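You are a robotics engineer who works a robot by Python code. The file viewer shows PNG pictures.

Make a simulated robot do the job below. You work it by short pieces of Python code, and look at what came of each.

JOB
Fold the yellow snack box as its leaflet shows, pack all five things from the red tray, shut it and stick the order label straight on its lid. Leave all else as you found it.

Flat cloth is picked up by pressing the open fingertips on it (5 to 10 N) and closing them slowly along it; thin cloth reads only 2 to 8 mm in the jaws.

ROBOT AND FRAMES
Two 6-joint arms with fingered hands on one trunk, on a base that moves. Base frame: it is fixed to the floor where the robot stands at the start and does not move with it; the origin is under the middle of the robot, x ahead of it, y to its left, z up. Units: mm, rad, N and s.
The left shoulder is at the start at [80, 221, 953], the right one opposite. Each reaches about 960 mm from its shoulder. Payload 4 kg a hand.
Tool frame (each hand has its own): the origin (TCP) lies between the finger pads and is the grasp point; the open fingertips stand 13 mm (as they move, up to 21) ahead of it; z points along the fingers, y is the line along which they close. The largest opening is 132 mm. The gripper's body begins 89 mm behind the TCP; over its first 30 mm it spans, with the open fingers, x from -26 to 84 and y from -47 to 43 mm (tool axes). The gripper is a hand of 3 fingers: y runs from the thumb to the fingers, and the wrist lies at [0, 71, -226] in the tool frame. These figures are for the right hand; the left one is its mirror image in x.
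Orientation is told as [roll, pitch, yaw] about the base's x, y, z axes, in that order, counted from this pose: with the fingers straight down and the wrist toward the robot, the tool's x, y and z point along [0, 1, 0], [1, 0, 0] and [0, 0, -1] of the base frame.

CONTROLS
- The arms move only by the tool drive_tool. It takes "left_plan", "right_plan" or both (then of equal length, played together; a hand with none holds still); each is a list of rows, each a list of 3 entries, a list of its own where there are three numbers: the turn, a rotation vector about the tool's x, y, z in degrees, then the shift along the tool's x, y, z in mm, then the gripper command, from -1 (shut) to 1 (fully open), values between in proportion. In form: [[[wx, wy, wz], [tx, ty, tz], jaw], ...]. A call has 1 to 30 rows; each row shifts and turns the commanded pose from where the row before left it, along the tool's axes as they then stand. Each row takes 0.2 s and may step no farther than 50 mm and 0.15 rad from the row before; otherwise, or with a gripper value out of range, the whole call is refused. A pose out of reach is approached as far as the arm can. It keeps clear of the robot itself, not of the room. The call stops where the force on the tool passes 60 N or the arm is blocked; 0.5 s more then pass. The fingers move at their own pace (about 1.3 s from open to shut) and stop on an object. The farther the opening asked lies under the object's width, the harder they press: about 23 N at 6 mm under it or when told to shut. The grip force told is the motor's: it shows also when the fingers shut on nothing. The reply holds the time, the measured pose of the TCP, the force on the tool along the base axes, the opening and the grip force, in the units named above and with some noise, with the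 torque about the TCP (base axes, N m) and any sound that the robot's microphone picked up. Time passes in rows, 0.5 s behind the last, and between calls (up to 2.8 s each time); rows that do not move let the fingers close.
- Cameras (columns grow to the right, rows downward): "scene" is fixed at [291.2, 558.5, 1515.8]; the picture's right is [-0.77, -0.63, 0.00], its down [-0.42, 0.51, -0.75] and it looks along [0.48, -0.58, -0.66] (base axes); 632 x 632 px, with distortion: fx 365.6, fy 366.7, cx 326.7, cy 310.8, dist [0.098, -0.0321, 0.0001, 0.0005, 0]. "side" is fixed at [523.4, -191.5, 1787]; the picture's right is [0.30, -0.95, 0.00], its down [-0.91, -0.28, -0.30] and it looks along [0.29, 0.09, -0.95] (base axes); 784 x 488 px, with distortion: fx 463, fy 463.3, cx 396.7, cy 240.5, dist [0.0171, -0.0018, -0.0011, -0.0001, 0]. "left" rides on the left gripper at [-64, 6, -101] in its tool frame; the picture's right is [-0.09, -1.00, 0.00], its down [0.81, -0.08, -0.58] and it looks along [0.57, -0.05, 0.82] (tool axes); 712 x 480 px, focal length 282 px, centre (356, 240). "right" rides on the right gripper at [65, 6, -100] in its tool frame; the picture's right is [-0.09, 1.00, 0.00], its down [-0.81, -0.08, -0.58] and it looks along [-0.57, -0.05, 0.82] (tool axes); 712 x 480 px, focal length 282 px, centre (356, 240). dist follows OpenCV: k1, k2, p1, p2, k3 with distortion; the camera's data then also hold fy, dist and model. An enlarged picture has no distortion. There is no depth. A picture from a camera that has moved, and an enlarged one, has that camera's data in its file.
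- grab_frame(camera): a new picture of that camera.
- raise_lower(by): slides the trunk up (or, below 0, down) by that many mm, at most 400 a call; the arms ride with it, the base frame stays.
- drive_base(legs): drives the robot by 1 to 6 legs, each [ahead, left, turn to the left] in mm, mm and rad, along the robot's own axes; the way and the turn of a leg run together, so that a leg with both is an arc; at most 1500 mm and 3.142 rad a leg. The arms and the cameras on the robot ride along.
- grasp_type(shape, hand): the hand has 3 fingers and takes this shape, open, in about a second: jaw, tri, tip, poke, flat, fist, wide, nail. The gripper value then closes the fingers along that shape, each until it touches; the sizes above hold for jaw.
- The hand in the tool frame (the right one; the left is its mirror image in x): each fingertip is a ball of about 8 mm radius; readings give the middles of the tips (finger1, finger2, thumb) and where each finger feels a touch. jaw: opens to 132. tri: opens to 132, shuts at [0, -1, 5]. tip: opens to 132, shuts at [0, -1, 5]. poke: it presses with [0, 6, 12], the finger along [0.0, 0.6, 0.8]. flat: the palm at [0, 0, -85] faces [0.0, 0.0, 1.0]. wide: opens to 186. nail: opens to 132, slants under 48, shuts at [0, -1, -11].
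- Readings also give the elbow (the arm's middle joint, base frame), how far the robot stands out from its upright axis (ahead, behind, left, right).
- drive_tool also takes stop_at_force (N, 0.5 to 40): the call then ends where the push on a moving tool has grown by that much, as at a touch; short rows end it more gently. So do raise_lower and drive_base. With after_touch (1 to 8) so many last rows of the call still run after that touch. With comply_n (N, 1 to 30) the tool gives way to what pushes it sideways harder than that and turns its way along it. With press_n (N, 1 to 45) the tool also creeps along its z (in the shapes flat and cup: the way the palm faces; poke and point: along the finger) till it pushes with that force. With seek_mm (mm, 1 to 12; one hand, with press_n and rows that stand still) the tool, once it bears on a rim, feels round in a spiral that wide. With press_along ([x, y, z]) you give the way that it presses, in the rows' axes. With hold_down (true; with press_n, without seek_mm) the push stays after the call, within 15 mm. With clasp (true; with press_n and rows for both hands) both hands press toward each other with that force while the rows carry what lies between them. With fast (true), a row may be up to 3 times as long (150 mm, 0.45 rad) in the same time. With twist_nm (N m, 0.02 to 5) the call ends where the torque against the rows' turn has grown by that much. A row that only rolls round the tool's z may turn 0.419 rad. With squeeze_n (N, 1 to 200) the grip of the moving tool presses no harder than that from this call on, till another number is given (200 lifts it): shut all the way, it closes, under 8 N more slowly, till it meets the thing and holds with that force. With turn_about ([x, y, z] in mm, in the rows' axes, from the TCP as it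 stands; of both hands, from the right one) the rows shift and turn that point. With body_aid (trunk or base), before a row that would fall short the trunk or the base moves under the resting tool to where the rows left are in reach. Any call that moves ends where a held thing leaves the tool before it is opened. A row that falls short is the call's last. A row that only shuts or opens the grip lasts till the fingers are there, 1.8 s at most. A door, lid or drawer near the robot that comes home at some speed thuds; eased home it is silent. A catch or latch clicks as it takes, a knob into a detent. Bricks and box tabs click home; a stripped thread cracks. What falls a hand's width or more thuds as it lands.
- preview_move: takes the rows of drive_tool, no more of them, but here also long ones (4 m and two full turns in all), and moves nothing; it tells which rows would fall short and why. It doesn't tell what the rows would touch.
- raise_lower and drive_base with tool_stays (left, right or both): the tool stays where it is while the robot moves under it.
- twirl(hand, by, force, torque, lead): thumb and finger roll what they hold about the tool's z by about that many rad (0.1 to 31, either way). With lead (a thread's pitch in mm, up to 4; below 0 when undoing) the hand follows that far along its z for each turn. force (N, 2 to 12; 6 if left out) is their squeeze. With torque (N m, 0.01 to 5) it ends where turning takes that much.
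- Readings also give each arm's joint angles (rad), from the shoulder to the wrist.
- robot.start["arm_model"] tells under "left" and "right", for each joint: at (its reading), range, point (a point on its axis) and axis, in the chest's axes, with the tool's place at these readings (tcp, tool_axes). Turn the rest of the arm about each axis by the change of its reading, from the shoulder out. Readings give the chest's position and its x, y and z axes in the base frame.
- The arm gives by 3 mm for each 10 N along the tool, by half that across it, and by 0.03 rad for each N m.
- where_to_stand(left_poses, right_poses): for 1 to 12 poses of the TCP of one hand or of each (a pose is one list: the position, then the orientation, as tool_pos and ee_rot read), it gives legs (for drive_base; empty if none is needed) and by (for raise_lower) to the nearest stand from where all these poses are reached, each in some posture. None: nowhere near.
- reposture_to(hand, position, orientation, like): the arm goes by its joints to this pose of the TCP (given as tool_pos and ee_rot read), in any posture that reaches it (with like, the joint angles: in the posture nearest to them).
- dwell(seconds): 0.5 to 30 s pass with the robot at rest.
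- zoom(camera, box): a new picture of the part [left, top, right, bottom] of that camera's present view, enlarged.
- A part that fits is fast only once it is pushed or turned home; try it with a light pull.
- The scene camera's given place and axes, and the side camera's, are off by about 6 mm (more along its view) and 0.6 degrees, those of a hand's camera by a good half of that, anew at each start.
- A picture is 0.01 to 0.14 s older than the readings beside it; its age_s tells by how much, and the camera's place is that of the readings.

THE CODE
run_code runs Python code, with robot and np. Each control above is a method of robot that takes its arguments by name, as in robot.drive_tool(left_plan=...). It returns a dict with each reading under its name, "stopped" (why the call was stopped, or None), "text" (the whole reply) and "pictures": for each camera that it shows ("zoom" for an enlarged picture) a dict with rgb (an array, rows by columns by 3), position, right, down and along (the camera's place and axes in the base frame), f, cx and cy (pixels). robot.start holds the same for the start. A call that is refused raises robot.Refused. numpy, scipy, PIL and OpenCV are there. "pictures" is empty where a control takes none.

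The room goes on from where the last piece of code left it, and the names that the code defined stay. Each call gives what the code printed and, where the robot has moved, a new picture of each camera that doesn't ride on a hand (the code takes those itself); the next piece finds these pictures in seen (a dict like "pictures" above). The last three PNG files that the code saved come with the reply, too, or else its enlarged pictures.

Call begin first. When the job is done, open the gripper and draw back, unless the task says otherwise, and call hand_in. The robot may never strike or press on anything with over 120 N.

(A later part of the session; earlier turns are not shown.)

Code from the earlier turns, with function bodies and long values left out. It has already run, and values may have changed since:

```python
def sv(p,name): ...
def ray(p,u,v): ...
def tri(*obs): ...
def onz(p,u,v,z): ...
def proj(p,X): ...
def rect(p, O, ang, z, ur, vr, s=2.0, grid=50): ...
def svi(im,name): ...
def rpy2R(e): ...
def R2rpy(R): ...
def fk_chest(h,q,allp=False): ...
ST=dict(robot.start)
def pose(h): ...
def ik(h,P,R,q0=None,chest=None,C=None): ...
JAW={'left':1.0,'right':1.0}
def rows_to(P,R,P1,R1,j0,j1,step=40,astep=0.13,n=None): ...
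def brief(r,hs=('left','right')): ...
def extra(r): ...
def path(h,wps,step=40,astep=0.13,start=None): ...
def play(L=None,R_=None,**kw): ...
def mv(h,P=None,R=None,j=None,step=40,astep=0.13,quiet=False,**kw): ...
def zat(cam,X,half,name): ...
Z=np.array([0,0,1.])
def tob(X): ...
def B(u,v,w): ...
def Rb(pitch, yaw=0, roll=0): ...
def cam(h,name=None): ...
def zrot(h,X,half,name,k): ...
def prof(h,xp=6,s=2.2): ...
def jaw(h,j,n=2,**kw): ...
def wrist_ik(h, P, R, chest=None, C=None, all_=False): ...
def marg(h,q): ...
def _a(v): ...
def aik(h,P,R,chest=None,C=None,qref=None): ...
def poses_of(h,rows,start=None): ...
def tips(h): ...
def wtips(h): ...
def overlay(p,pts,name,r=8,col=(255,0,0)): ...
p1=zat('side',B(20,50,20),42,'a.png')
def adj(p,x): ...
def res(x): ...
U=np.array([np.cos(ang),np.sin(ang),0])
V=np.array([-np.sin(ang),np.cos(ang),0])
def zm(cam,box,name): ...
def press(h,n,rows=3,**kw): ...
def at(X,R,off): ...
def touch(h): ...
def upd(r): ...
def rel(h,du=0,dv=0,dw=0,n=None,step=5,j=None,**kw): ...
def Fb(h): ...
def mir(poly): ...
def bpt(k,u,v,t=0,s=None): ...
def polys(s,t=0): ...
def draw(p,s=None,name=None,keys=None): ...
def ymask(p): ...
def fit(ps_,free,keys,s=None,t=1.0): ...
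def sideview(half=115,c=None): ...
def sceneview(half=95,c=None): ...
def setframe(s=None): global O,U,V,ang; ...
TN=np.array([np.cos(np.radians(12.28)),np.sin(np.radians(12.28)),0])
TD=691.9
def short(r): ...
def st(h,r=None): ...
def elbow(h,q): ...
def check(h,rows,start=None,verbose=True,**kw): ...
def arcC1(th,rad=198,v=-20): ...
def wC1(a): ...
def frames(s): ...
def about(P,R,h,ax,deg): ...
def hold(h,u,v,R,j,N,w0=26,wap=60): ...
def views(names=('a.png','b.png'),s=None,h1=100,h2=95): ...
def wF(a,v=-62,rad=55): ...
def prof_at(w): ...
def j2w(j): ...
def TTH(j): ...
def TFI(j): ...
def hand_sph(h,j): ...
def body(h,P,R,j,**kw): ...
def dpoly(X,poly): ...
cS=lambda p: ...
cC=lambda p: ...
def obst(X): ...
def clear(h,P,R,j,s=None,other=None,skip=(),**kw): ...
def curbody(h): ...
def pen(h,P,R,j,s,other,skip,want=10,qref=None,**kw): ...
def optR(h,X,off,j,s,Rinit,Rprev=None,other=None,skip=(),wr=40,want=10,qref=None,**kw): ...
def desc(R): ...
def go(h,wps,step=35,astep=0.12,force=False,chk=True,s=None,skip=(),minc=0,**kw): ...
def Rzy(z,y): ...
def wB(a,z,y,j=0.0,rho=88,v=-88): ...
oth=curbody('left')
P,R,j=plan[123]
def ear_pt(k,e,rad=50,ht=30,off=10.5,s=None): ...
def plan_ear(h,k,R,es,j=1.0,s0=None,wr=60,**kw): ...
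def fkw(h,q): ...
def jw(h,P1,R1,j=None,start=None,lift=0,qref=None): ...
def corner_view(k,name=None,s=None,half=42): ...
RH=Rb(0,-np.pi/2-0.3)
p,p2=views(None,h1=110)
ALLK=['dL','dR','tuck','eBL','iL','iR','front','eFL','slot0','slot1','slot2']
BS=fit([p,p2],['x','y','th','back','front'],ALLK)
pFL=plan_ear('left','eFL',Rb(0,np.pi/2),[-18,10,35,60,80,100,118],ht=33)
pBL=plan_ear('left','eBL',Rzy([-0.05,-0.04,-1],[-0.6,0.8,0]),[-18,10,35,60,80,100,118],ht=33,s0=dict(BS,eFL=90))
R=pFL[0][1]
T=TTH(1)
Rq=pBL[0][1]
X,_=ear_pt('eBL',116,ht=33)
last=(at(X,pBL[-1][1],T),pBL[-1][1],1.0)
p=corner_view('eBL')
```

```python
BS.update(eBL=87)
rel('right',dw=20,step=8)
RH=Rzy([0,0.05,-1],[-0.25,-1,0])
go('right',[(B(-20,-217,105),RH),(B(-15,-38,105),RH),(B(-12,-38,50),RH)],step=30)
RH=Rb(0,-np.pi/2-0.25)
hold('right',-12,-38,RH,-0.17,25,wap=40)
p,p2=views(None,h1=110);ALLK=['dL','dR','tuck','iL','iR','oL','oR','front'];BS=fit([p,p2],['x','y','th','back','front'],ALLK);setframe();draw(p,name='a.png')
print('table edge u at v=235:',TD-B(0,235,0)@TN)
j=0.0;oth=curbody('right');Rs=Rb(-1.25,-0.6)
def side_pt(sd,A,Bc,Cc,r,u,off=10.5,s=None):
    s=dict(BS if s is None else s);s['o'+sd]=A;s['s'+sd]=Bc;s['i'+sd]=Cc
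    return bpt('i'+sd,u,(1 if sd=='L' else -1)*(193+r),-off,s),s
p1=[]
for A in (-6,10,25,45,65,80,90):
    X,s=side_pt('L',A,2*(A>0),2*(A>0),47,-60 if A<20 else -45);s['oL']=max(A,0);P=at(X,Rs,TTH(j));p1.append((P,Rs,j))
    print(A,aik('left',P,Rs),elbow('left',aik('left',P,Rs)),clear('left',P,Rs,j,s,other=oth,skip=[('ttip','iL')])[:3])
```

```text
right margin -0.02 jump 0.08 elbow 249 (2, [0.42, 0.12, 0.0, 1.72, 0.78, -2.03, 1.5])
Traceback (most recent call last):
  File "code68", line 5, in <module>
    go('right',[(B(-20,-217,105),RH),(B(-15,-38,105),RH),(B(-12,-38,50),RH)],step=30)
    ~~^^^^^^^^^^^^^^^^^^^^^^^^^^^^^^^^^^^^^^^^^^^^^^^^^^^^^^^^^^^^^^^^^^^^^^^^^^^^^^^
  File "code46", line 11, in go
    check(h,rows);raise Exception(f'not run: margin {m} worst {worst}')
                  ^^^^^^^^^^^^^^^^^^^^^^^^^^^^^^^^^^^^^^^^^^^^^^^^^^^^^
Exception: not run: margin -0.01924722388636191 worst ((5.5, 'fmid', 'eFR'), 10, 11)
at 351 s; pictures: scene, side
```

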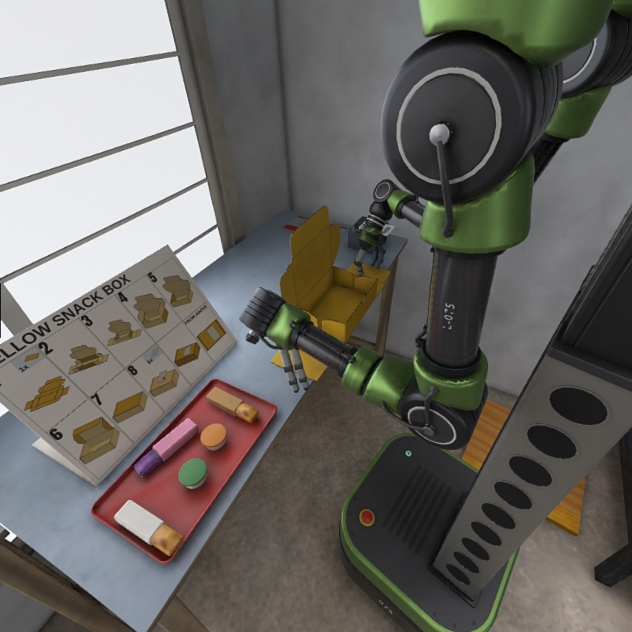

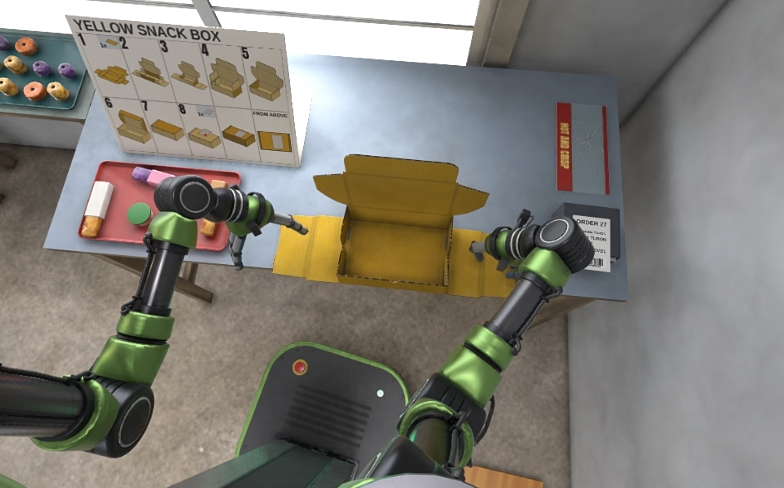

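```python
RH=Rzy([0.15,-0.05,-1],[-0.4,-1,0])
go('right',[(B(-20,-217,105),RH),(B(-12,-33,105),RH),(B(-10,-33,60),RH)],step=30)
RH=Rb(0,-np.pi/2-0.3)
hold('right',-10,-33,RH,-0.17,25,wap=40)
p,p2=views(None,h1=110);ALLK=['dL','dR','tuck','iL','iR','oL','oR','front'];BS=fit([p,p2],['x','y','th','back','front'],ALLK);setframe();draw(p,name='a.png')
print('table edge u at v=235:',TD-B(0,235,0)@TN)
j=0.0;oth=curbody('right');Rs=Rb(-1.25,-0.6)
def side_pt(sd,A,Bc,Cc,r,u,off=10.5,s=None):
    s=dict(BS if s is None else s);s['o'+sd]=A;s['s'+sd]=Bc;s['i'+sd]=Cc
    return bpt('i'+sd,u,(1 if sd=='L' else -1)*(193+r),-off,s),s
p1=[]
for A in (-6,10,25,45,65,80,90):
    X,s=side_pt('L',A,2*(A>0),2*(A>0),47,-60 if A<20 else -45);s['oL']=max(A,0);P=at(X,Rs,TTH(j));p1.append((P,Rs,j))
    print(A,aik('left',P,Rs),elbow('left',aik('left',P,Rs)),clear('left',P,Rs,j,s,other=oth,skip=[('ttip','iL')])[:3])
```

```text
r tcp [ -9.9 -33.   58.9] w 53.5 F [ 0.6  0.2 -0.9] touch [] 
   margin 0.18 ((15.0, 'fmid', 'eFR'), 11, 12)
right margin 0.45 jump 0.08 elbow 239 (1, [-0.06, -0.07, 0.0, 1.76, 0.69, -1.56, 1.78])
r tcp [ -9.6 -31.6  15.8] w 55.6 F [-5.4  0.1 24.3] touch [[-11.5, -68.3, 2.0], [-34.0, -62.1, 2.2], [-1.0, 5.8, 1.4]] 
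{'x': 783.4, 'y': -105.8, 'th': 11.5, 'back': 85.0, 'front': 90.3} inl 0.81
table edge u at v=235: -54.233616193159264
-6 [-0.22 -0.67  0.    1.85  0.16 -0.65 -0.28] [-119.57  265.81 -318.13] [(-3.9, 'ttip', 'table'), (7.0, 'tmid', 'table'), (14.6, 'tmid', 'iL')]
10 [-0.21 -0.71  0.    1.99  0.15 -0.75 -0.28] [-134.29  265.76 -308.58] [(3.2, 'tmid', 'iL'), (9.0, 'ttip', 'table'), (13.2, 'tmid', 'table')]
25 [-0.22 -0.7   0.    2.09  0.13 -0.85 -0.24] [-129.28  267.58 -311.68] [(4.7, 'tmid', 'iL'), (16.2, 'tprox', 'iL'), (37.6, 'ttip', 'sL')]
45 [-0.39 -0.69  0.    2.19  0.01 -0.95 -0.03] [-117.16  299.89 -312.92] [(6.3, 'tmid', 'iL'), (22.4, 'tprox', 'iL'), (37.9, 'ttip', 'sL')]
65 [-0.58 -0.64  0.    2.25 -0.1  -1.07  0.19] [ -84.42  326.31 -323.51] [(7.2, 'tmid', 'iL'), (25.7, 'tprox', 'iL'), (38.2, 'ttip', 'sL')]
80 [-0.7  -0.57  0.    2.25 -0.17 -1.16  0.32] [ -53.    331.85 -335.55] [(7.3, 'tmid', 'iL'), (26.1, 'tprox', 'iL'), (38.5, 'ttip', 'sL')]
90 [-0.77 -0.52  0.    2.23 -0.2  -1.2   0.39] [ -32.24  328.56 -343.9 ] [(7.2, 'tmid', 'iL'), (25.4, 'tprox', 'iL'), (38.6, 'tmid', 'sL')]
at 359 s; pictures: scene, side, a.png
```

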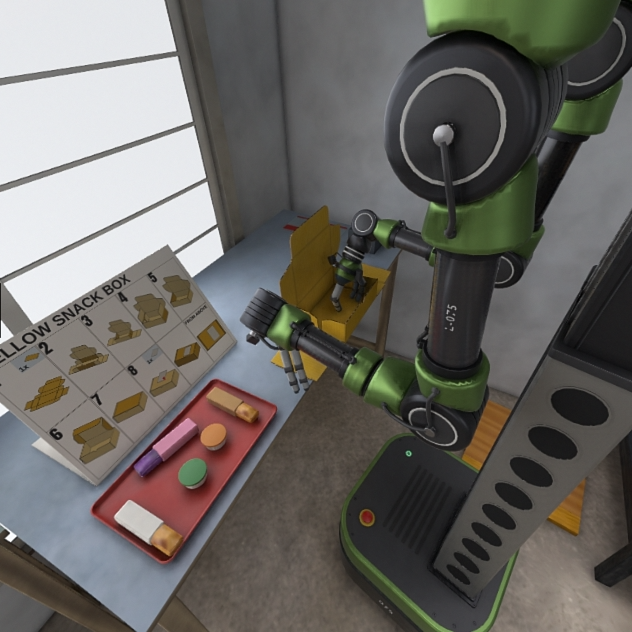

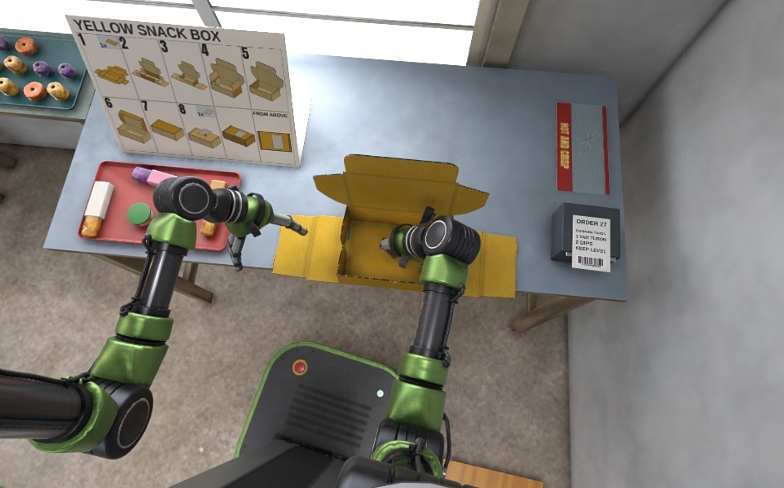

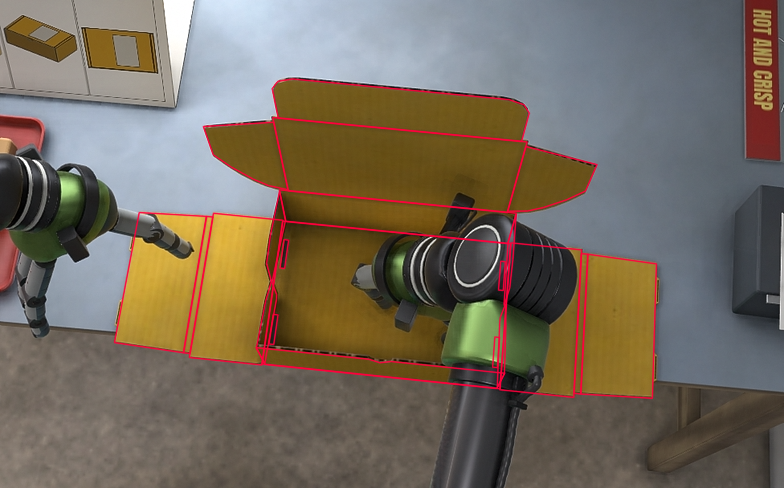

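```python
Tt=TTH(0.0);P,R=pose('left')
w0=(P+Z*50+V*10-U*30,R,0.0)
go('left',[w0]+jw('left',at(B(-105,242,60),Rs,Tt),Rs,start=w0)+[(at(B(-100,242,-22),Rs,Tt),Rs),(at(B(-67,242,-22),Rs,Tt),Rs)],step=40,astep=0.14,minc=-2)
print(tips('left'))
zrot('left',B(-62,242,-5),70,'a.png',-1);
```

```text
l tcp [-60.5 240.5  19.7] w 64.8 F [-0.3 -0.6  0.7] touch [] 
   margin 0.29 ((3.0, 'ttip', 'table'), 29, 30)
[[-52.85 220.4   56.26]
 [-39.4  240.76  56.45]
 [-68.25 245.35 -21.43]]
at 365 s; pictures: scene, side, a.png
```

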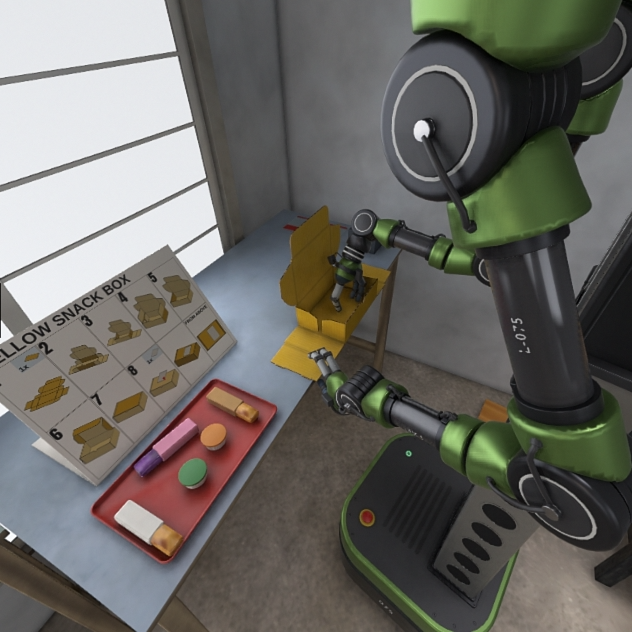

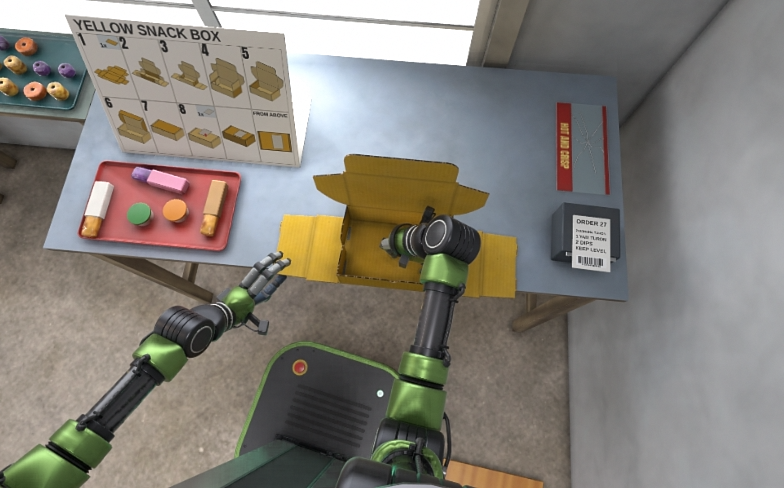

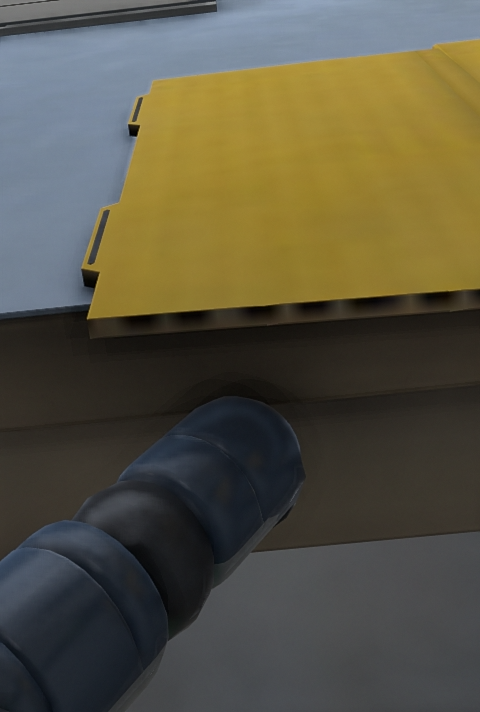

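```python
go('left',[(at(B(-65.5,240,-8),Rs,Tt),Rs),(at(B(-64,240,8),Rs,Tt),Rs),(at(B(-52,238,20),Rs,Tt),Rs),p1[2]],step=6,chk=False)
BS.update(oL=25,sL=2,iL=2);p,p2=views();
```

```text
l tcp [-35.5 224.2  89.5] w 65.4 F [-0.8  0.8 -1. ] touch [None, None, [-43.6, 225.3, 55.2]] 
   margin 0.44 None
at 369 s; pictures: scene, side, a.png, b.png
```

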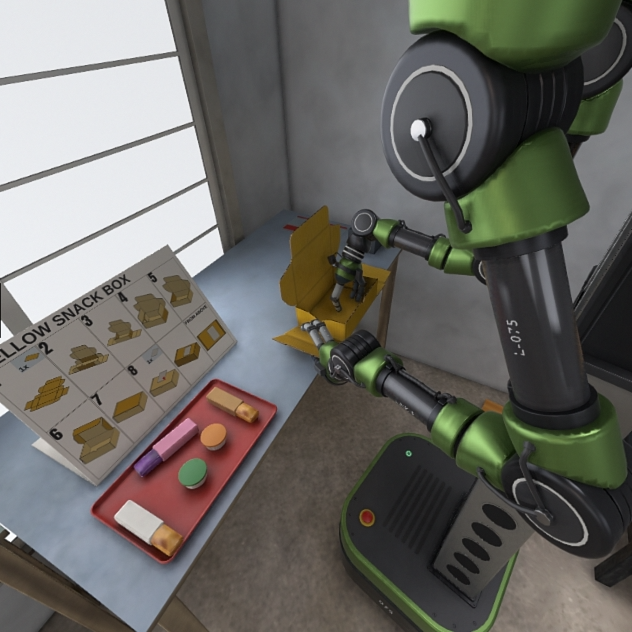

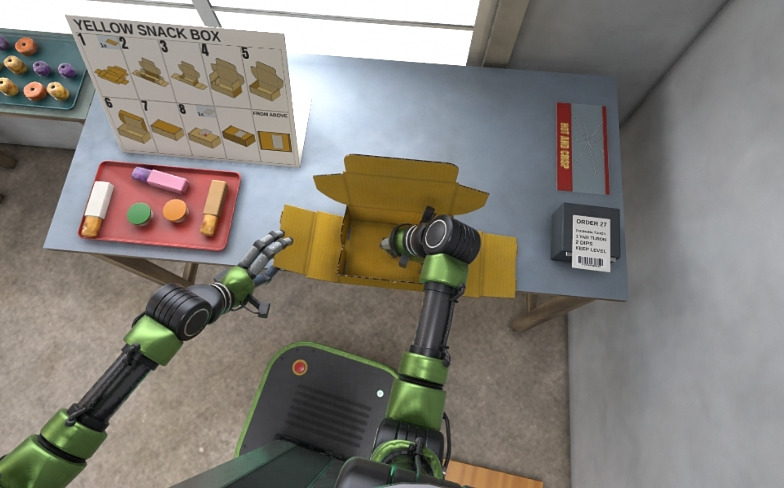

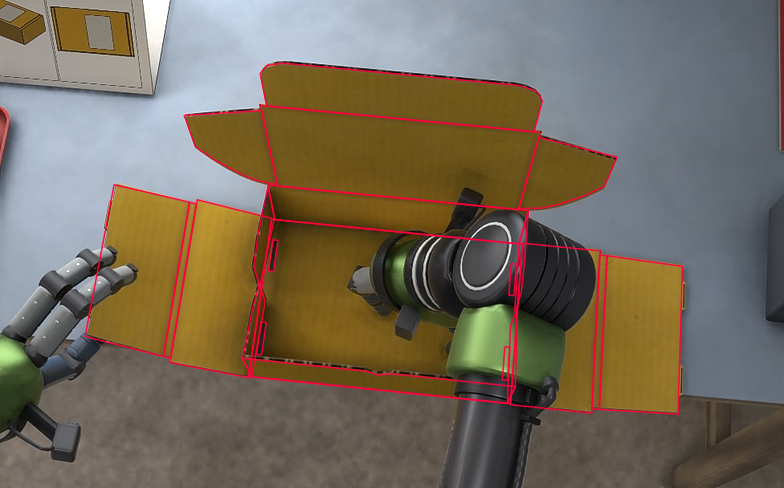

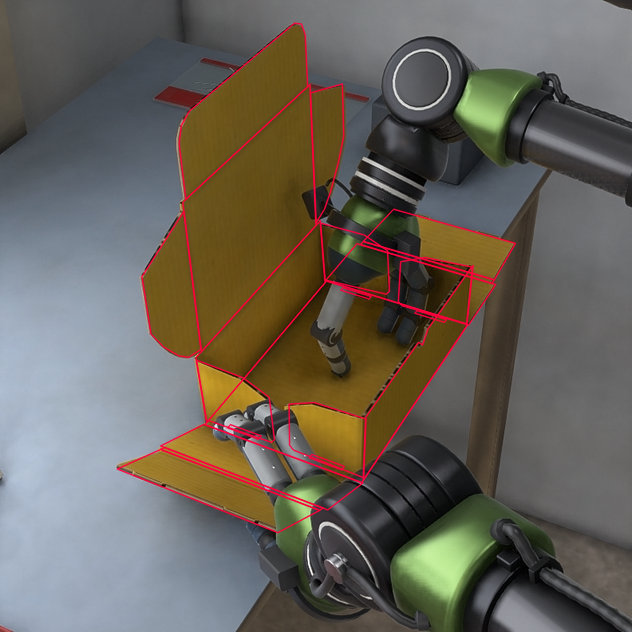

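```python
p1=[];oth=curbody('right')
for A,ph,yw,u in [(40,4,-0.8,-35),(55,4,-1.0,-25),(70,5,-1.2,-15),(82,6,-1.35,-10),(90,8,-1.45,-5),(90,25,-1.5,-5)]:
    X,s=side_pt('L',A,ph/2,ph/2,47,u);R=Rb(-1.25,yw);P=at(X,R,Tt);p1.append((P,R,0.0))
    print(A,aik('left',P,R),clear('left',P,R,0.0,s,other=oth,skip=[('ttip','iL')])[:3])
go('left',p1,step=10,chk=False);r=upd(robot.dwell(seconds=2));print(ST['left_mean force'])
BS.update(oL=90,sL=12,iL=12,eBL=90);p,p2=views();
```

```text
40 [-0.05 -0.64  0.    2.15  0.32 -1.05 -0.65] [(7.2, 'tmid', 'iL'), (20.9, 'tprox', 'iL'), (37.5, 'ttip', 'sL')]
55 [-0.   -0.54  0.    2.17  0.41 -1.25 -0.86] [(9.7, 'tmid', 'iL'), (32.6, 'tprox', 'iL'), (37.7, 'ttip', 'sL')]
70 [-0.02 -0.42  0.    2.15  0.46 -1.42 -0.98] [(11.5, 'tmid', 'iL'), (38.0, 'ttip', 'sL'), (39.8, 'tprox', 'iL')]
82 [-0.06 -0.32  0.    2.1   0.49 -1.52 -1.05] [(12.2, 'tmid', 'iL'), (38.4, 'ttip', 'sL'), (41.4, 'tmid', 'sL')]
90 [-0.1  -0.25  0.    2.05  0.5  -1.56 -1.1 ] [(12.1, 'tmid', 'iL'), (38.7, 'ttip', 'sL'), (39.5, 'tmid', 'sL')]
90 [-0.13 -0.21  0.    2.01  0.5  -1.57 -1.11] [(10.8, 'tmid', 'iL'), (35.7, 'tmid', 'sL'), (37.1, 'tprox', 'iL')]
l tcp [ -3.   94.2 167.1] w 64.9 F [ 0.1  1.4 -0.2] touch [None, None, [-7.9, 95.3, 119.3]] 
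   margin 0.39 None
[-0.39, 1.75, 0.51]
at 375 s; pictures: scene, side, a.png, b.png
```

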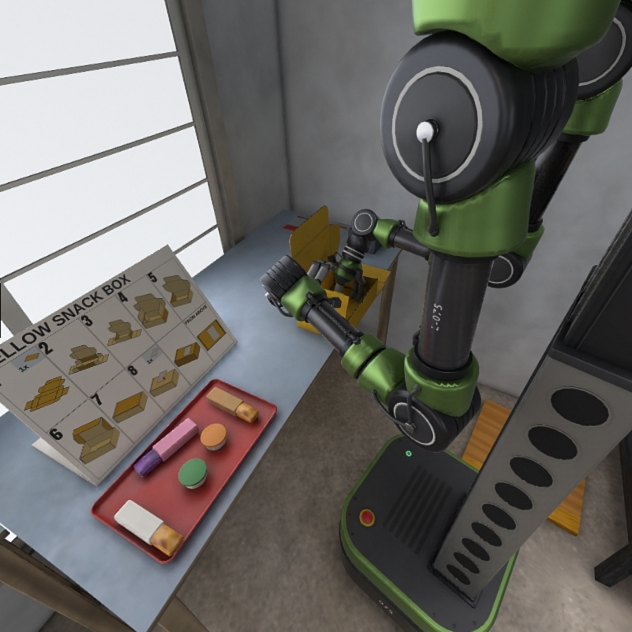

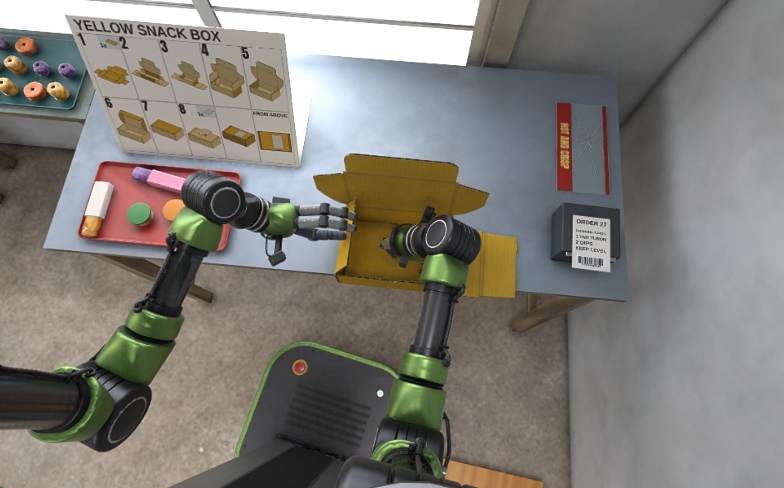

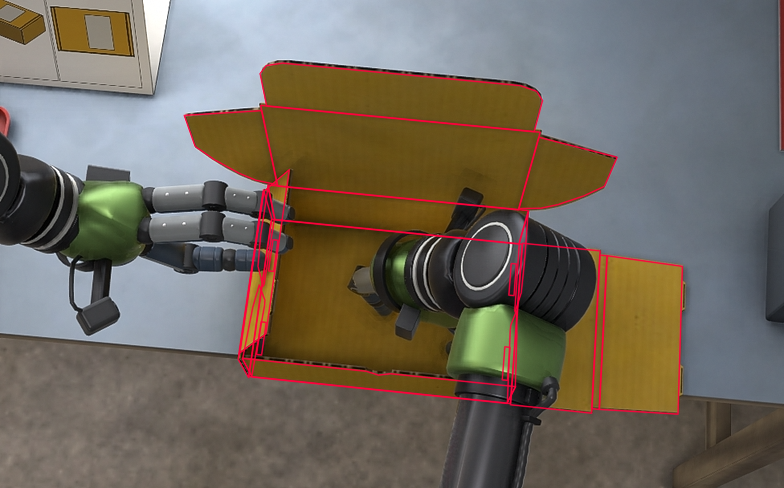

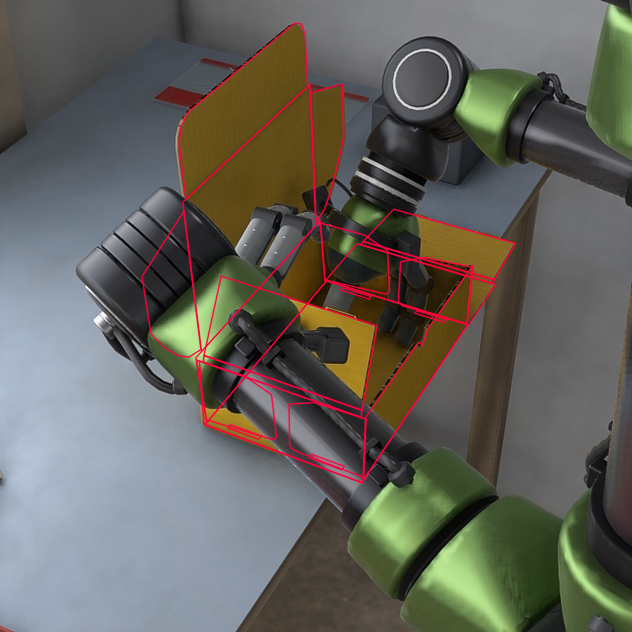

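```python
R=Rb(-1.2,-np.pi/2)
go('left',[p1[4],(at(B(0,165,115),R,Tt),R),(at(B(0,215,90),R,Tt),R)],step=15,chk=False)
rel('right',dw=15,step=8)
RH=Rb(0,-np.pi/2-0.75)
BS.update(oL=62,sL=1,iL=1)
go('right',[(B(-3,-42,32),RH,-0.17)],step=20)
hold('right',-3,-42,RH,-0.17,25,wap=31)
p,p2=views(None);BS=fit([p,p2],['oL','iL'],['oL','iL']);draw(p,name='a.png');draw(p2,name='b.png')
def pinch_pose(sd,F,T,u=0):
    # F finger tips' middle, T thumb's middle in (|v|,w)
    sg=1 if sd=='L' else -1
    F3=B(u,sg*F[0],F[1]);T3=B(u,sg*T[0],T[1]);d=np.linalg.norm(F3-T3);j=float(np.clip((d-17)/66-1,-1,1))
    y=(F3-T3)/d;x=U*sg;z=np.cross(x,y);R=np.c_[x,y,z]
    return (at((F3+T3)/2,R,(TFI(j)+TTH(j))/2),R,j)
def roll_plan(sd,lst):
    out=[]
    for A,ph,r,T in lst:
        X,s=side_pt(sd,A,ph/2,ph/2,r,0,off=9.5);F=np.abs(tob(X)[1:])
        if T is None: T=F+83*np.array([0.42,-0.91])
        out.append((pinch_pose(sd,F,np.array(T,float)),s,(A,ph)))
    return out
LST=[(50,2,42,None),(65,5,42,None),(80,8,42,None),(90,12,42,(145,43)),(90,30,42,(128,42)),(90,50,42,(127,42)),(90,70,42,(127,42)),(90,90,42,(127,42)),(90,110,42,(127,38)),(90,125,41,(127,35)),(90,140,40,(127,32)),(90,155,38,(127,31)),(90,168,37,(127,31)),(90,180,37,(127,31))]
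rp=roll_plan('L',LST);oth=curbody('right')
for (P,R,j),s,k in rp:
    q=aik('left',P,R);print(k,round(j2w(j)),desc(R),round(marg('left',q),2),clear('left',P,R,j,s,other=oth,skip=[('ftip','iL'),('ttip','oL')])[:3],clear('right',*pose('right'),JAW['right'],s,skip=[('*','base'),('*','table')])[:1])
```

```text
l tcp [ -1.7 202.7 131.7] w 64.7 F [ 0.4 -0.2  0.4] touch [] 
   margin 0.29 None
r tcp [ -4.3 -42.   32.4] w 54.2 F [-0.3 -0.4 -0.1] touch [] 
   margin 0.56 ((4.3, 'fprox', 'eFR'), 1, 4)
right margin 0.74 jump 0.01 elbow 239 (0, [-0.07, -0.13, 0.0, 1.79, 0.58, -1.27, 2.13])
r tcp [ -4.6 -42.2  15.6] w 55.1 F [-4.9  0.3 27.2] touch [[-22.1, -77.0, 1.7], [-38.4, -60.4, 1.7], [21.7, -12.9, 1.7]] 
{'oL': 62.0, 'iL': 2.4} inl 0.80
(50, 2) 66 z[ 0.   -0.91 -0.42] y[ 0.   -0.42  0.91] 0.46 [(-9.7, 'fmid', 'iL'), (1.5, 'tprox', 'table'), (2.5, 'tmid', 'table')] [(5.7, 'fprox', 'eFR')]
(65, 5) 66 z[-0.   -0.91 -0.42] y[ 0.   -0.42  0.91] 0.44 [(-4.2, 'fmid', 'iL'), (19.0, 'fprox', 'iL'), (21.3, 'tprox', 'table')] [(5.7, 'fprox', 'eFR')]
(80, 8) 66 z[-0.   -0.91 -0.42] y[ 0.   -0.42  0.91] 0.46 [(1.6, 'fmid', 'iL'), (27.7, 'fprox', 'iL'), (32.8, 'tprox', 'table')] [(5.7, 'fprox', 'eFR')]
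(90, 12) 67 z[-0.   -0.94 -0.35] y[-0.   -0.35  0.94] 0.52 [(7.4, 'fmid', 'iL'), (22.7, 'ttip', 'eBL'), (24.4, 'ttip', 'eFL')] [(5.7, 'fprox', 'eFR')]
(90, 30) 65 z[-0.   -0.95 -0.33] y[-0.   -0.33  0.95] 0.56 [(6.9, 'ttip', 'eBL'), (7.7, 'ttip', 'eFL'), (12.3, 'fmid', 'iL')] [(5.7, 'fprox', 'eFR')]
(90, 50) 64 z[ 0.   -0.87 -0.5 ] y[-0.   -0.5   0.87] 0.48 [(6.0, 'ttip', 'eBL'), (6.8, 'ttip', 'eFL'), (14.1, 'tmid', 'oL')] [(5.7, 'fprox', 'eFR')]
(90, 70) 61 z[ 0.   -0.75 -0.66] y[-0.   -0.66  0.75] 0.36 [(6.1, 'ttip', 'eBL'), (6.9, 'ttip', 'eFL'), (13.8, 'tmid', 'oL')] [(5.7, 'fprox', 'eFR')]
(90, 90) 56 z[ 0.   -0.61 -0.79] y[-0.   -0.79  0.61] 0.22 [(6.2, 'ttip', 'eBL'), (7.0, 'ttip', 'eFL'), (13.0, 'tmid', 'oL')] [(5.7, 'fprox', 'eFR')]
(90, 110) 51 z[ 0.   -0.48 -0.88] y[-0.   -0.88  0.48] 0.13 [(6.1, 'ttip', 'eBL'), (7.1, 'ttip', 'eFL'), (12.3, 'tmid', 'oL')] [(5.7, 'fprox', 'eFR')]
(90, 125) 45 z[-0.   -0.4  -0.92] y[-0.   -0.92  0.4 ] 0.09 [(6.0, 'ttip', 'eBL'), (7.2, 'ttip', 'eFL'), (11.9, 'tmid', 'oL')] [(5.7, 'fprox', 'eFR')]
(90, 140) 37 z[-0.   -0.34 -0.94] y[-0.   -0.94  0.34] 0.06 [(5.9, 'ttip', 'eBL'), (7.2, 'ttip', 'eFL'), (11.7, 'tmid', 'oL')] [(5.7, 'fprox', 'eFR')]
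(90, 155) 27 z[ 0.   -0.28 -0.96] y[ 0.   -0.96  0.28] 0.03 [(5.8, 'ttip', 'eBL'), (7.1, 'ttip', 'eFL'), (11.6, 'tmid', 'oL')] [(5.7, 'fprox', 'eFR')]
(90, 168) 19 z[ 0.   -0.22 -0.98] y[-0.   -0.98  0.22] -0.0 [(5.6, 'ttip', 'eBL'), (7.0, 'ttip', 'eFL'), (9.2, 'ftip', 'eFL')] [(5.7, 'fprox', 'eFR')]
(90, 180) 11 z[-0.   -0.16 -0.99] y[-0.   -0.99  0.16] -0.03 [(1.6, 'ftip', 'eFL'), (3.7, 'ftip', 'eBL'), (5.5, 'ttip', 'eBL')] [(5.7, 'fprox', 'eFR')]
at 385 s; pictures: scene, side, a.png, b.png
```

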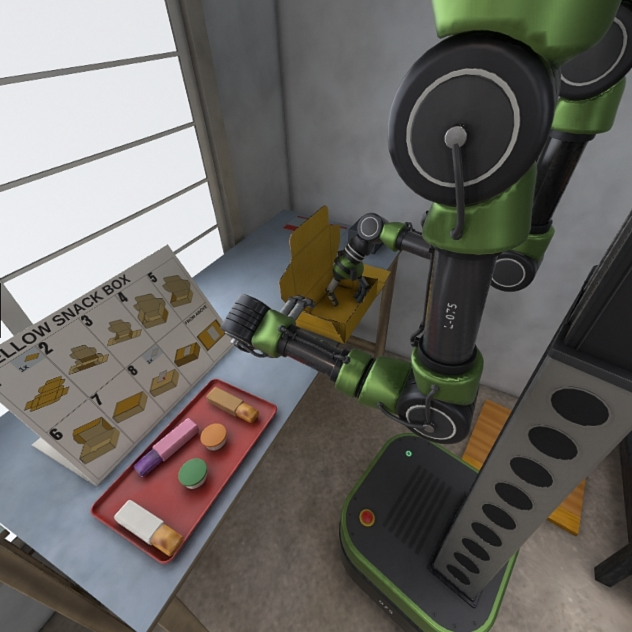

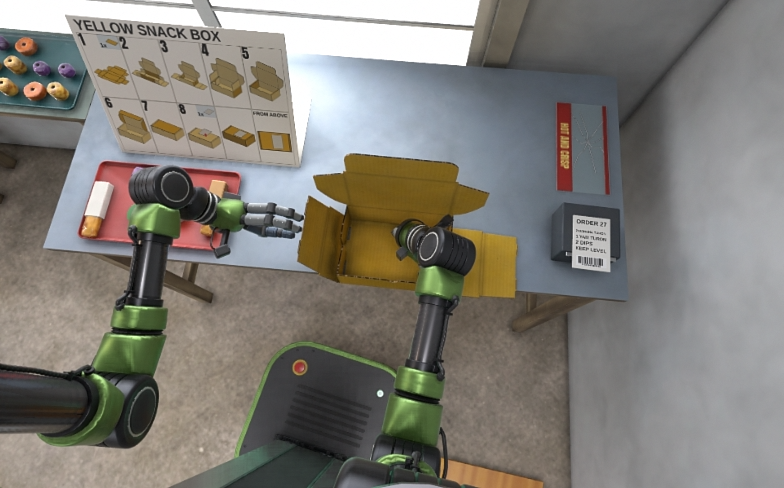

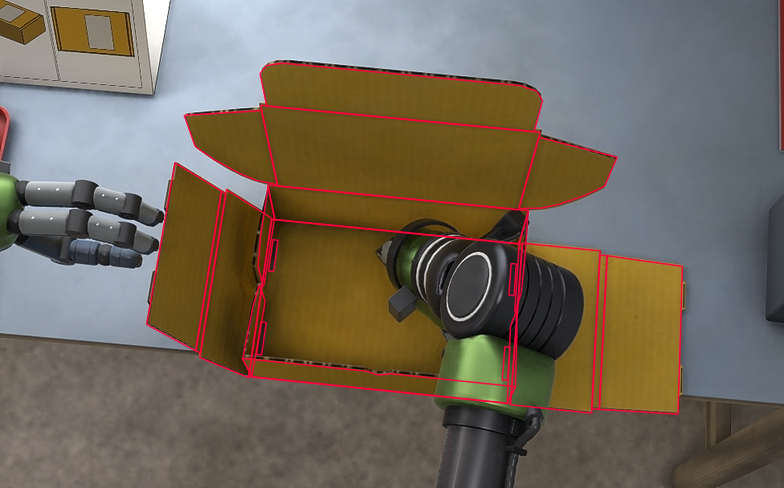

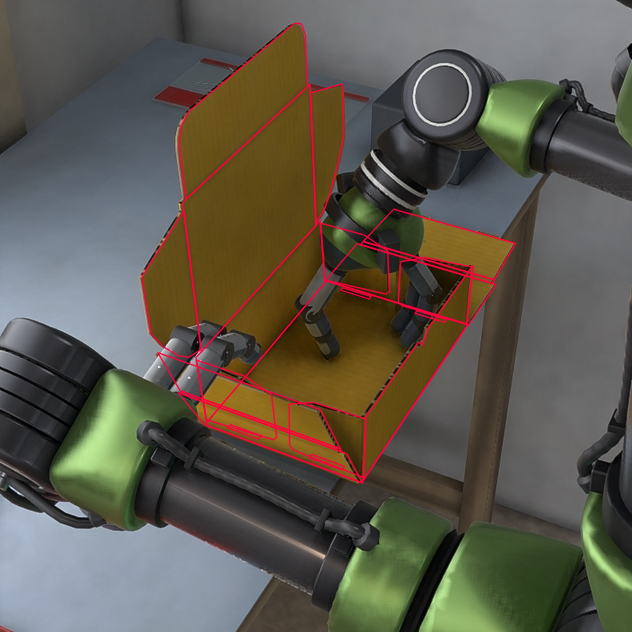

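```python
r=upd(robot.raise_lower(by=55,tool_stays='both'));print(ST['chest position'],r['stopped']);st('right');
r=press('right',25,4,hold_down=True);st('right',r)
print([round(marg('left',aik('left',*w[0][:2])),2) for w in rp])
P,R,j=rp[0][0]
go('left',[(P+V*25+Z*45,R,j),(P+V*12+Z*12,R,j)],step=15,minc=-3)
W=[w[0] for w in rp]
W=[(w[0],w[1],0.0 if i<6 else w[2]) for i,w in enumerate(W)]
go('left',W[1:8],step=8,chk=False);r=upd(robot.dwell(seconds=1));print(ST['left_mean force'],ST['left_finger_force'],tips('left'))
BS.update(oL=90,sL=45,iL=45);p,p2=views();cam('left','c.png');
```

```text
[334.6, -14.3, 1492.9] None
r tcp [ -4.6 -42.5  15.6] w 54.7 F [-5.  -1.9 29.4] touch [[-21.4, -76.2, 0.9], [-37.8, -60.7, 1.8], [22.7, -13.0, 1.3]] 
r tcp [ -4.8 -41.1  16.1] w 55.3 F [-5.2 -2.8 24.2] touch [[-21.0, -74.8, 2.2], [-37.1, -59.9, 1.9], [22.2, -11.9, 1.8]] 
[0.6, 0.58, 0.59, 0.66, 0.69, 0.62, 0.51, 0.37, 0.28, 0.24, 0.2, 0.17, 0.14, 0.11]
l tcp [  2.9 230.3  64.1] w 64.7 F [-1.  -0.4 -0.6] touch [] 
   margin 0.43 ((13.5, 'tprox', 'table'), 6, 7)
l tcp [ -1.9 101.3  70.4] w 58.5 F [0.5 1.2 1.2] touch [None, [7.0, 62.5, 82.4], None] 
   margin 0.37 None
[-0.04, 0.03, 2.01] 0.0 [[-13.94  69.21  88.32]
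 [  9.16  68.91  89.13]
 [ -2.54 127.83  44.81]]
at 395 s; pictures: scene, side, a.png, b.png, c.png
```

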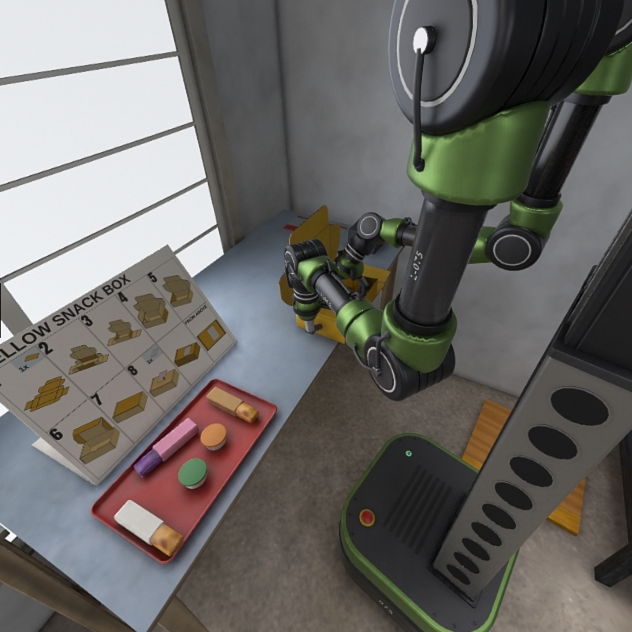

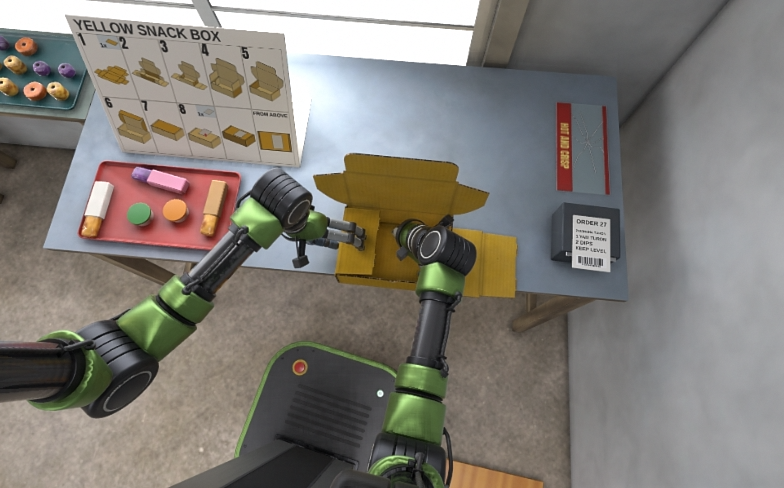

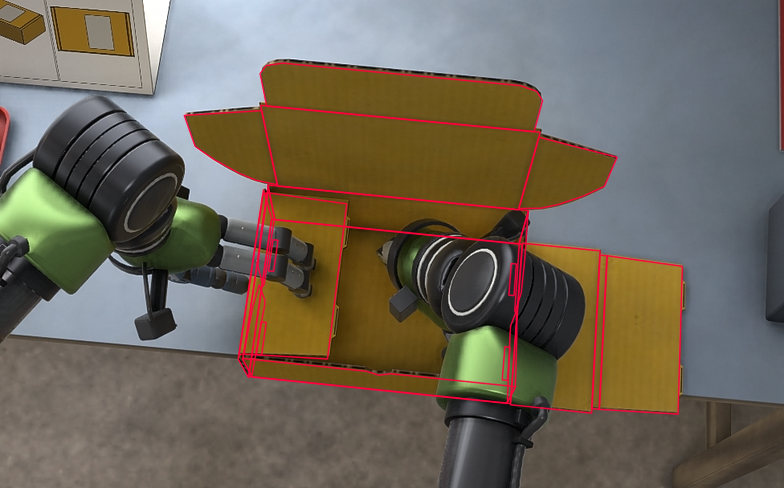

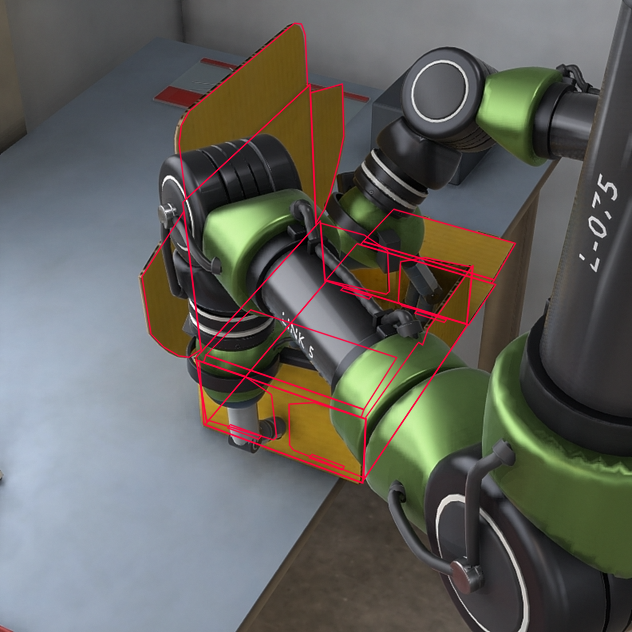

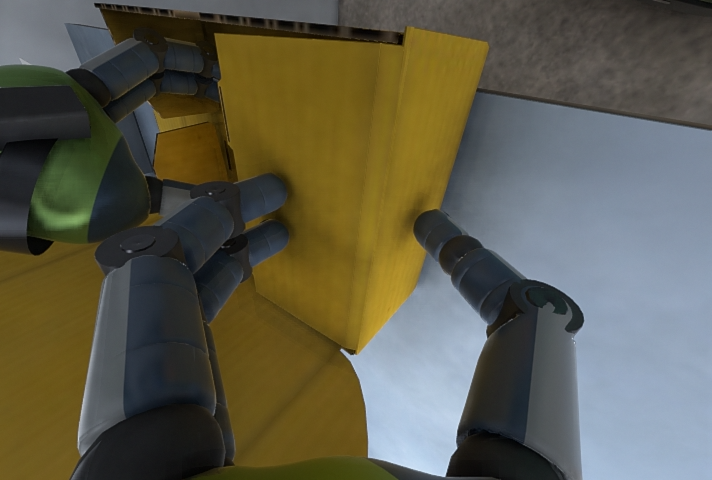

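```python
for w in W[8:12]:
    r=play(path('left',[w],step=7));st('left',r);print('  ',ST['left_finger_force'],tips('left').round(1).tolist())
BS.update(oL=90,sL=77,iL=77);p=corner_view('eFL',half=50);draw(p,name='a.png',keys=['base','iL']);cam('left','b.png');cam('right','c.png');
```

```text
l tcp [-0.1 99.4 56.5] w 50.8 F [-1.1  0.1  2.3] touch [[-10.9, 69.2, 61.8], [12.5, 68.8, 61.3], None] 
   0.1 [[-12.2, 67.1, 67.1], [11.4, 67.2, 68.8], [-0.3, 127.6, 36.4]]
l tcp [ -0.4 100.5  50.3] w 45.5 F [-0.9  0.2  1.5] touch [[-12.5, 73.0, 52.8], [10.9, 72.4, 50.3], None] 
   0.0 [[-12.2, 70.3, 58.3], [11.3, 69.2, 58.4], [-0.5, 127.0, 34.2]]
l tcp [ -0.6 101.4  47.6] w 39.8 F [-0.8 -2.5  2. ] touch [[-11.2, 76.6, 47.8], [11.5, 77.3, 47.7], [-0.4, 115.3, 36.1]] 
   4.8 [[-13.2, 73.6, 52.7], [11.3, 73.3, 52.2], [-0.2, 124.0, 36.4]]
l tcp [  0.1 105.5  42.8] w 33.2 F [-1.4 -2.9  0.8] touch [[-12.0, 85.6, 41.1], [10.0, 85.4, 40.9], [-0.0, 115.8, 35.7]] stopped in row 2 (left hand): the held thing left the tool; the comman
   9.4 [[-11.9, 80.2, 44.8], [12.0, 80.4, 45.6], [0.0, 124.4, 36.0]]
at 400 s; pictures: scene, side, a.png, b.png, c.png
```

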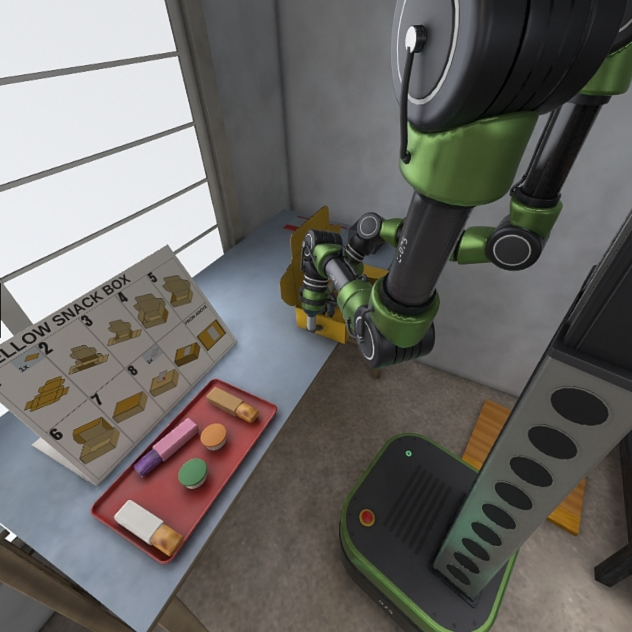

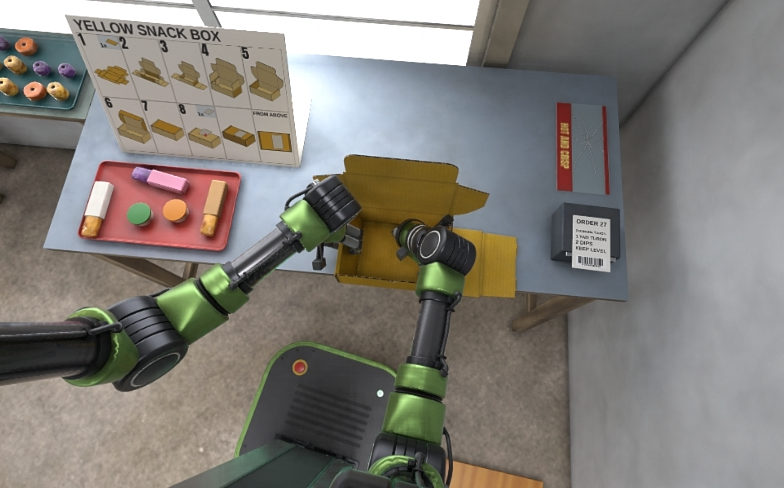

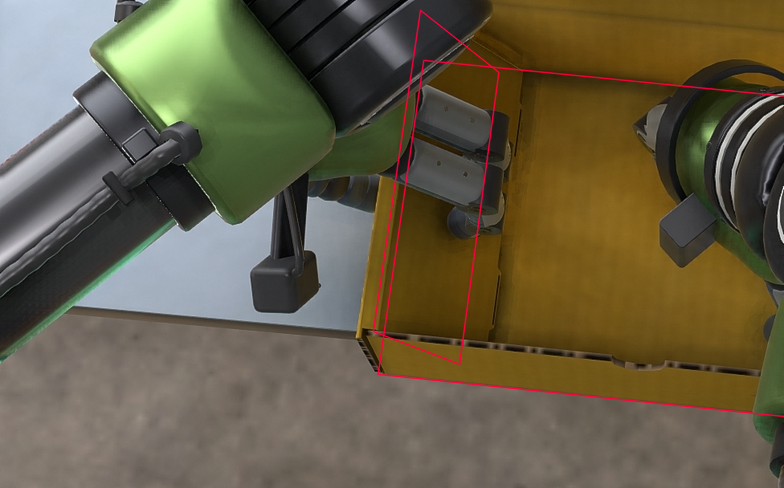

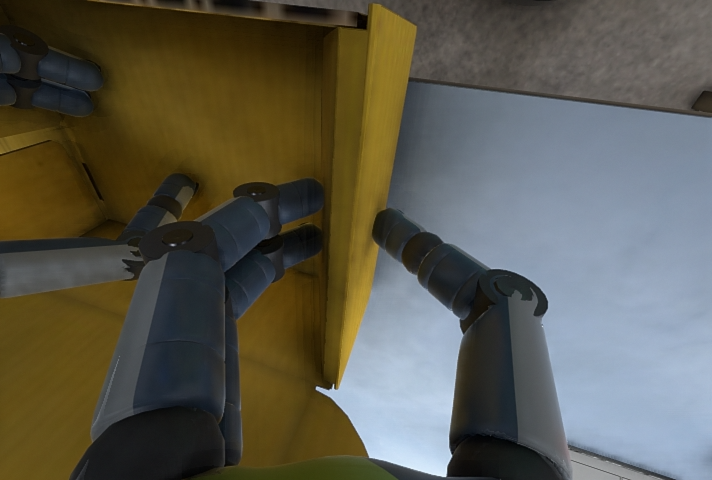

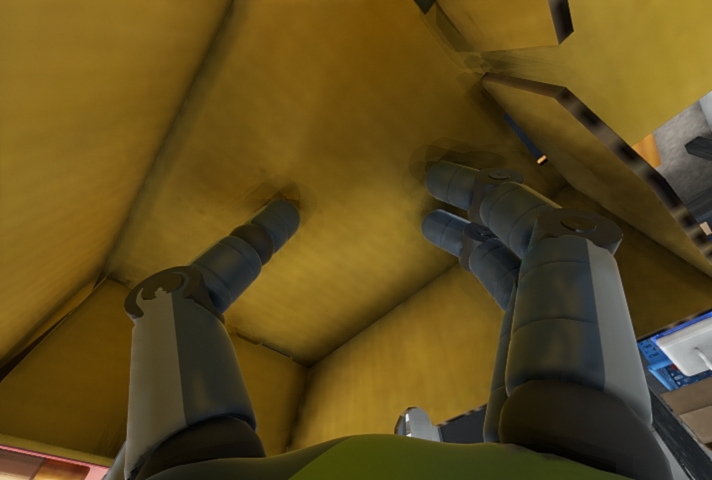

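```python
def snd(r): return [l for l in r['text'].split('\n') if not any(l.startswith(k) for k in ('left_','right_','time_s','trunk travel','robot x','stands out','chest ','left joints','right joints'))]
for w in W[11:14]:
    r=play(path('left',[w],step=4));st('left',r);print('  ',ST['left_finger_force'],tips('left').round(1).tolist(),snd(r))
    if r['stopped']: r=play(path('left',[w],step=4));st('left',r);print('  ',ST['left_finger_force'],tips('left').round(1).tolist(),snd(r))
st('right')
p=corner_view('eFL',half=50);sv(p,'a.png');cam('left','b.png');
```

```text
l tcp [  0.5 106.4  43.2] w 25.9 F [-0.3 -1.2  2.3] touch [[-11.8, 91.0, 41.3], [13.2, 91.6, 41.2], [0.6, 116.5, 33.7]] 
   1.1 [[-12.0, 85.9, 44.5], [11.8, 84.6, 44.1], [0.2, 124.6, 34.7]] []
l tcp [  1.1 109.   39. ] w 23.2 F [ 0.3 -2.4  4. ] touch [[-10.7, 96.8, 37.0], [12.7, 97.4, 37.1], [1.2, 117.8, 33.6]] 
   16.9 [[-10.3, 90.3, 38.8], [12.7, 90.1, 39.3], [0.9, 123.3, 34.0]] []
l tcp [ -0.3 110.1  40.5] w 21.9 F [ 0.6 -7.6  4.7] touch [[-12.4, 95.8, 37.9], [12.0, 96.6, 37.8], [-0.2, 117.0, 35.5]] 
   22.6 [[-11.7, 91.4, 39.3], [11.3, 91.2, 39.8], [-0.2, 123.8, 36.3]] []
r tcp [ -5.7 -42.   16. ] w 54.2 F [-5.3  0.6 26.2] touch [[-21.8, -75.6, 2.2], [-38.6, -59.3, 1.3], [21.7, -13.3, 1.6]]
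at 402 s; pictures: scene, side, a.png, b.png
```

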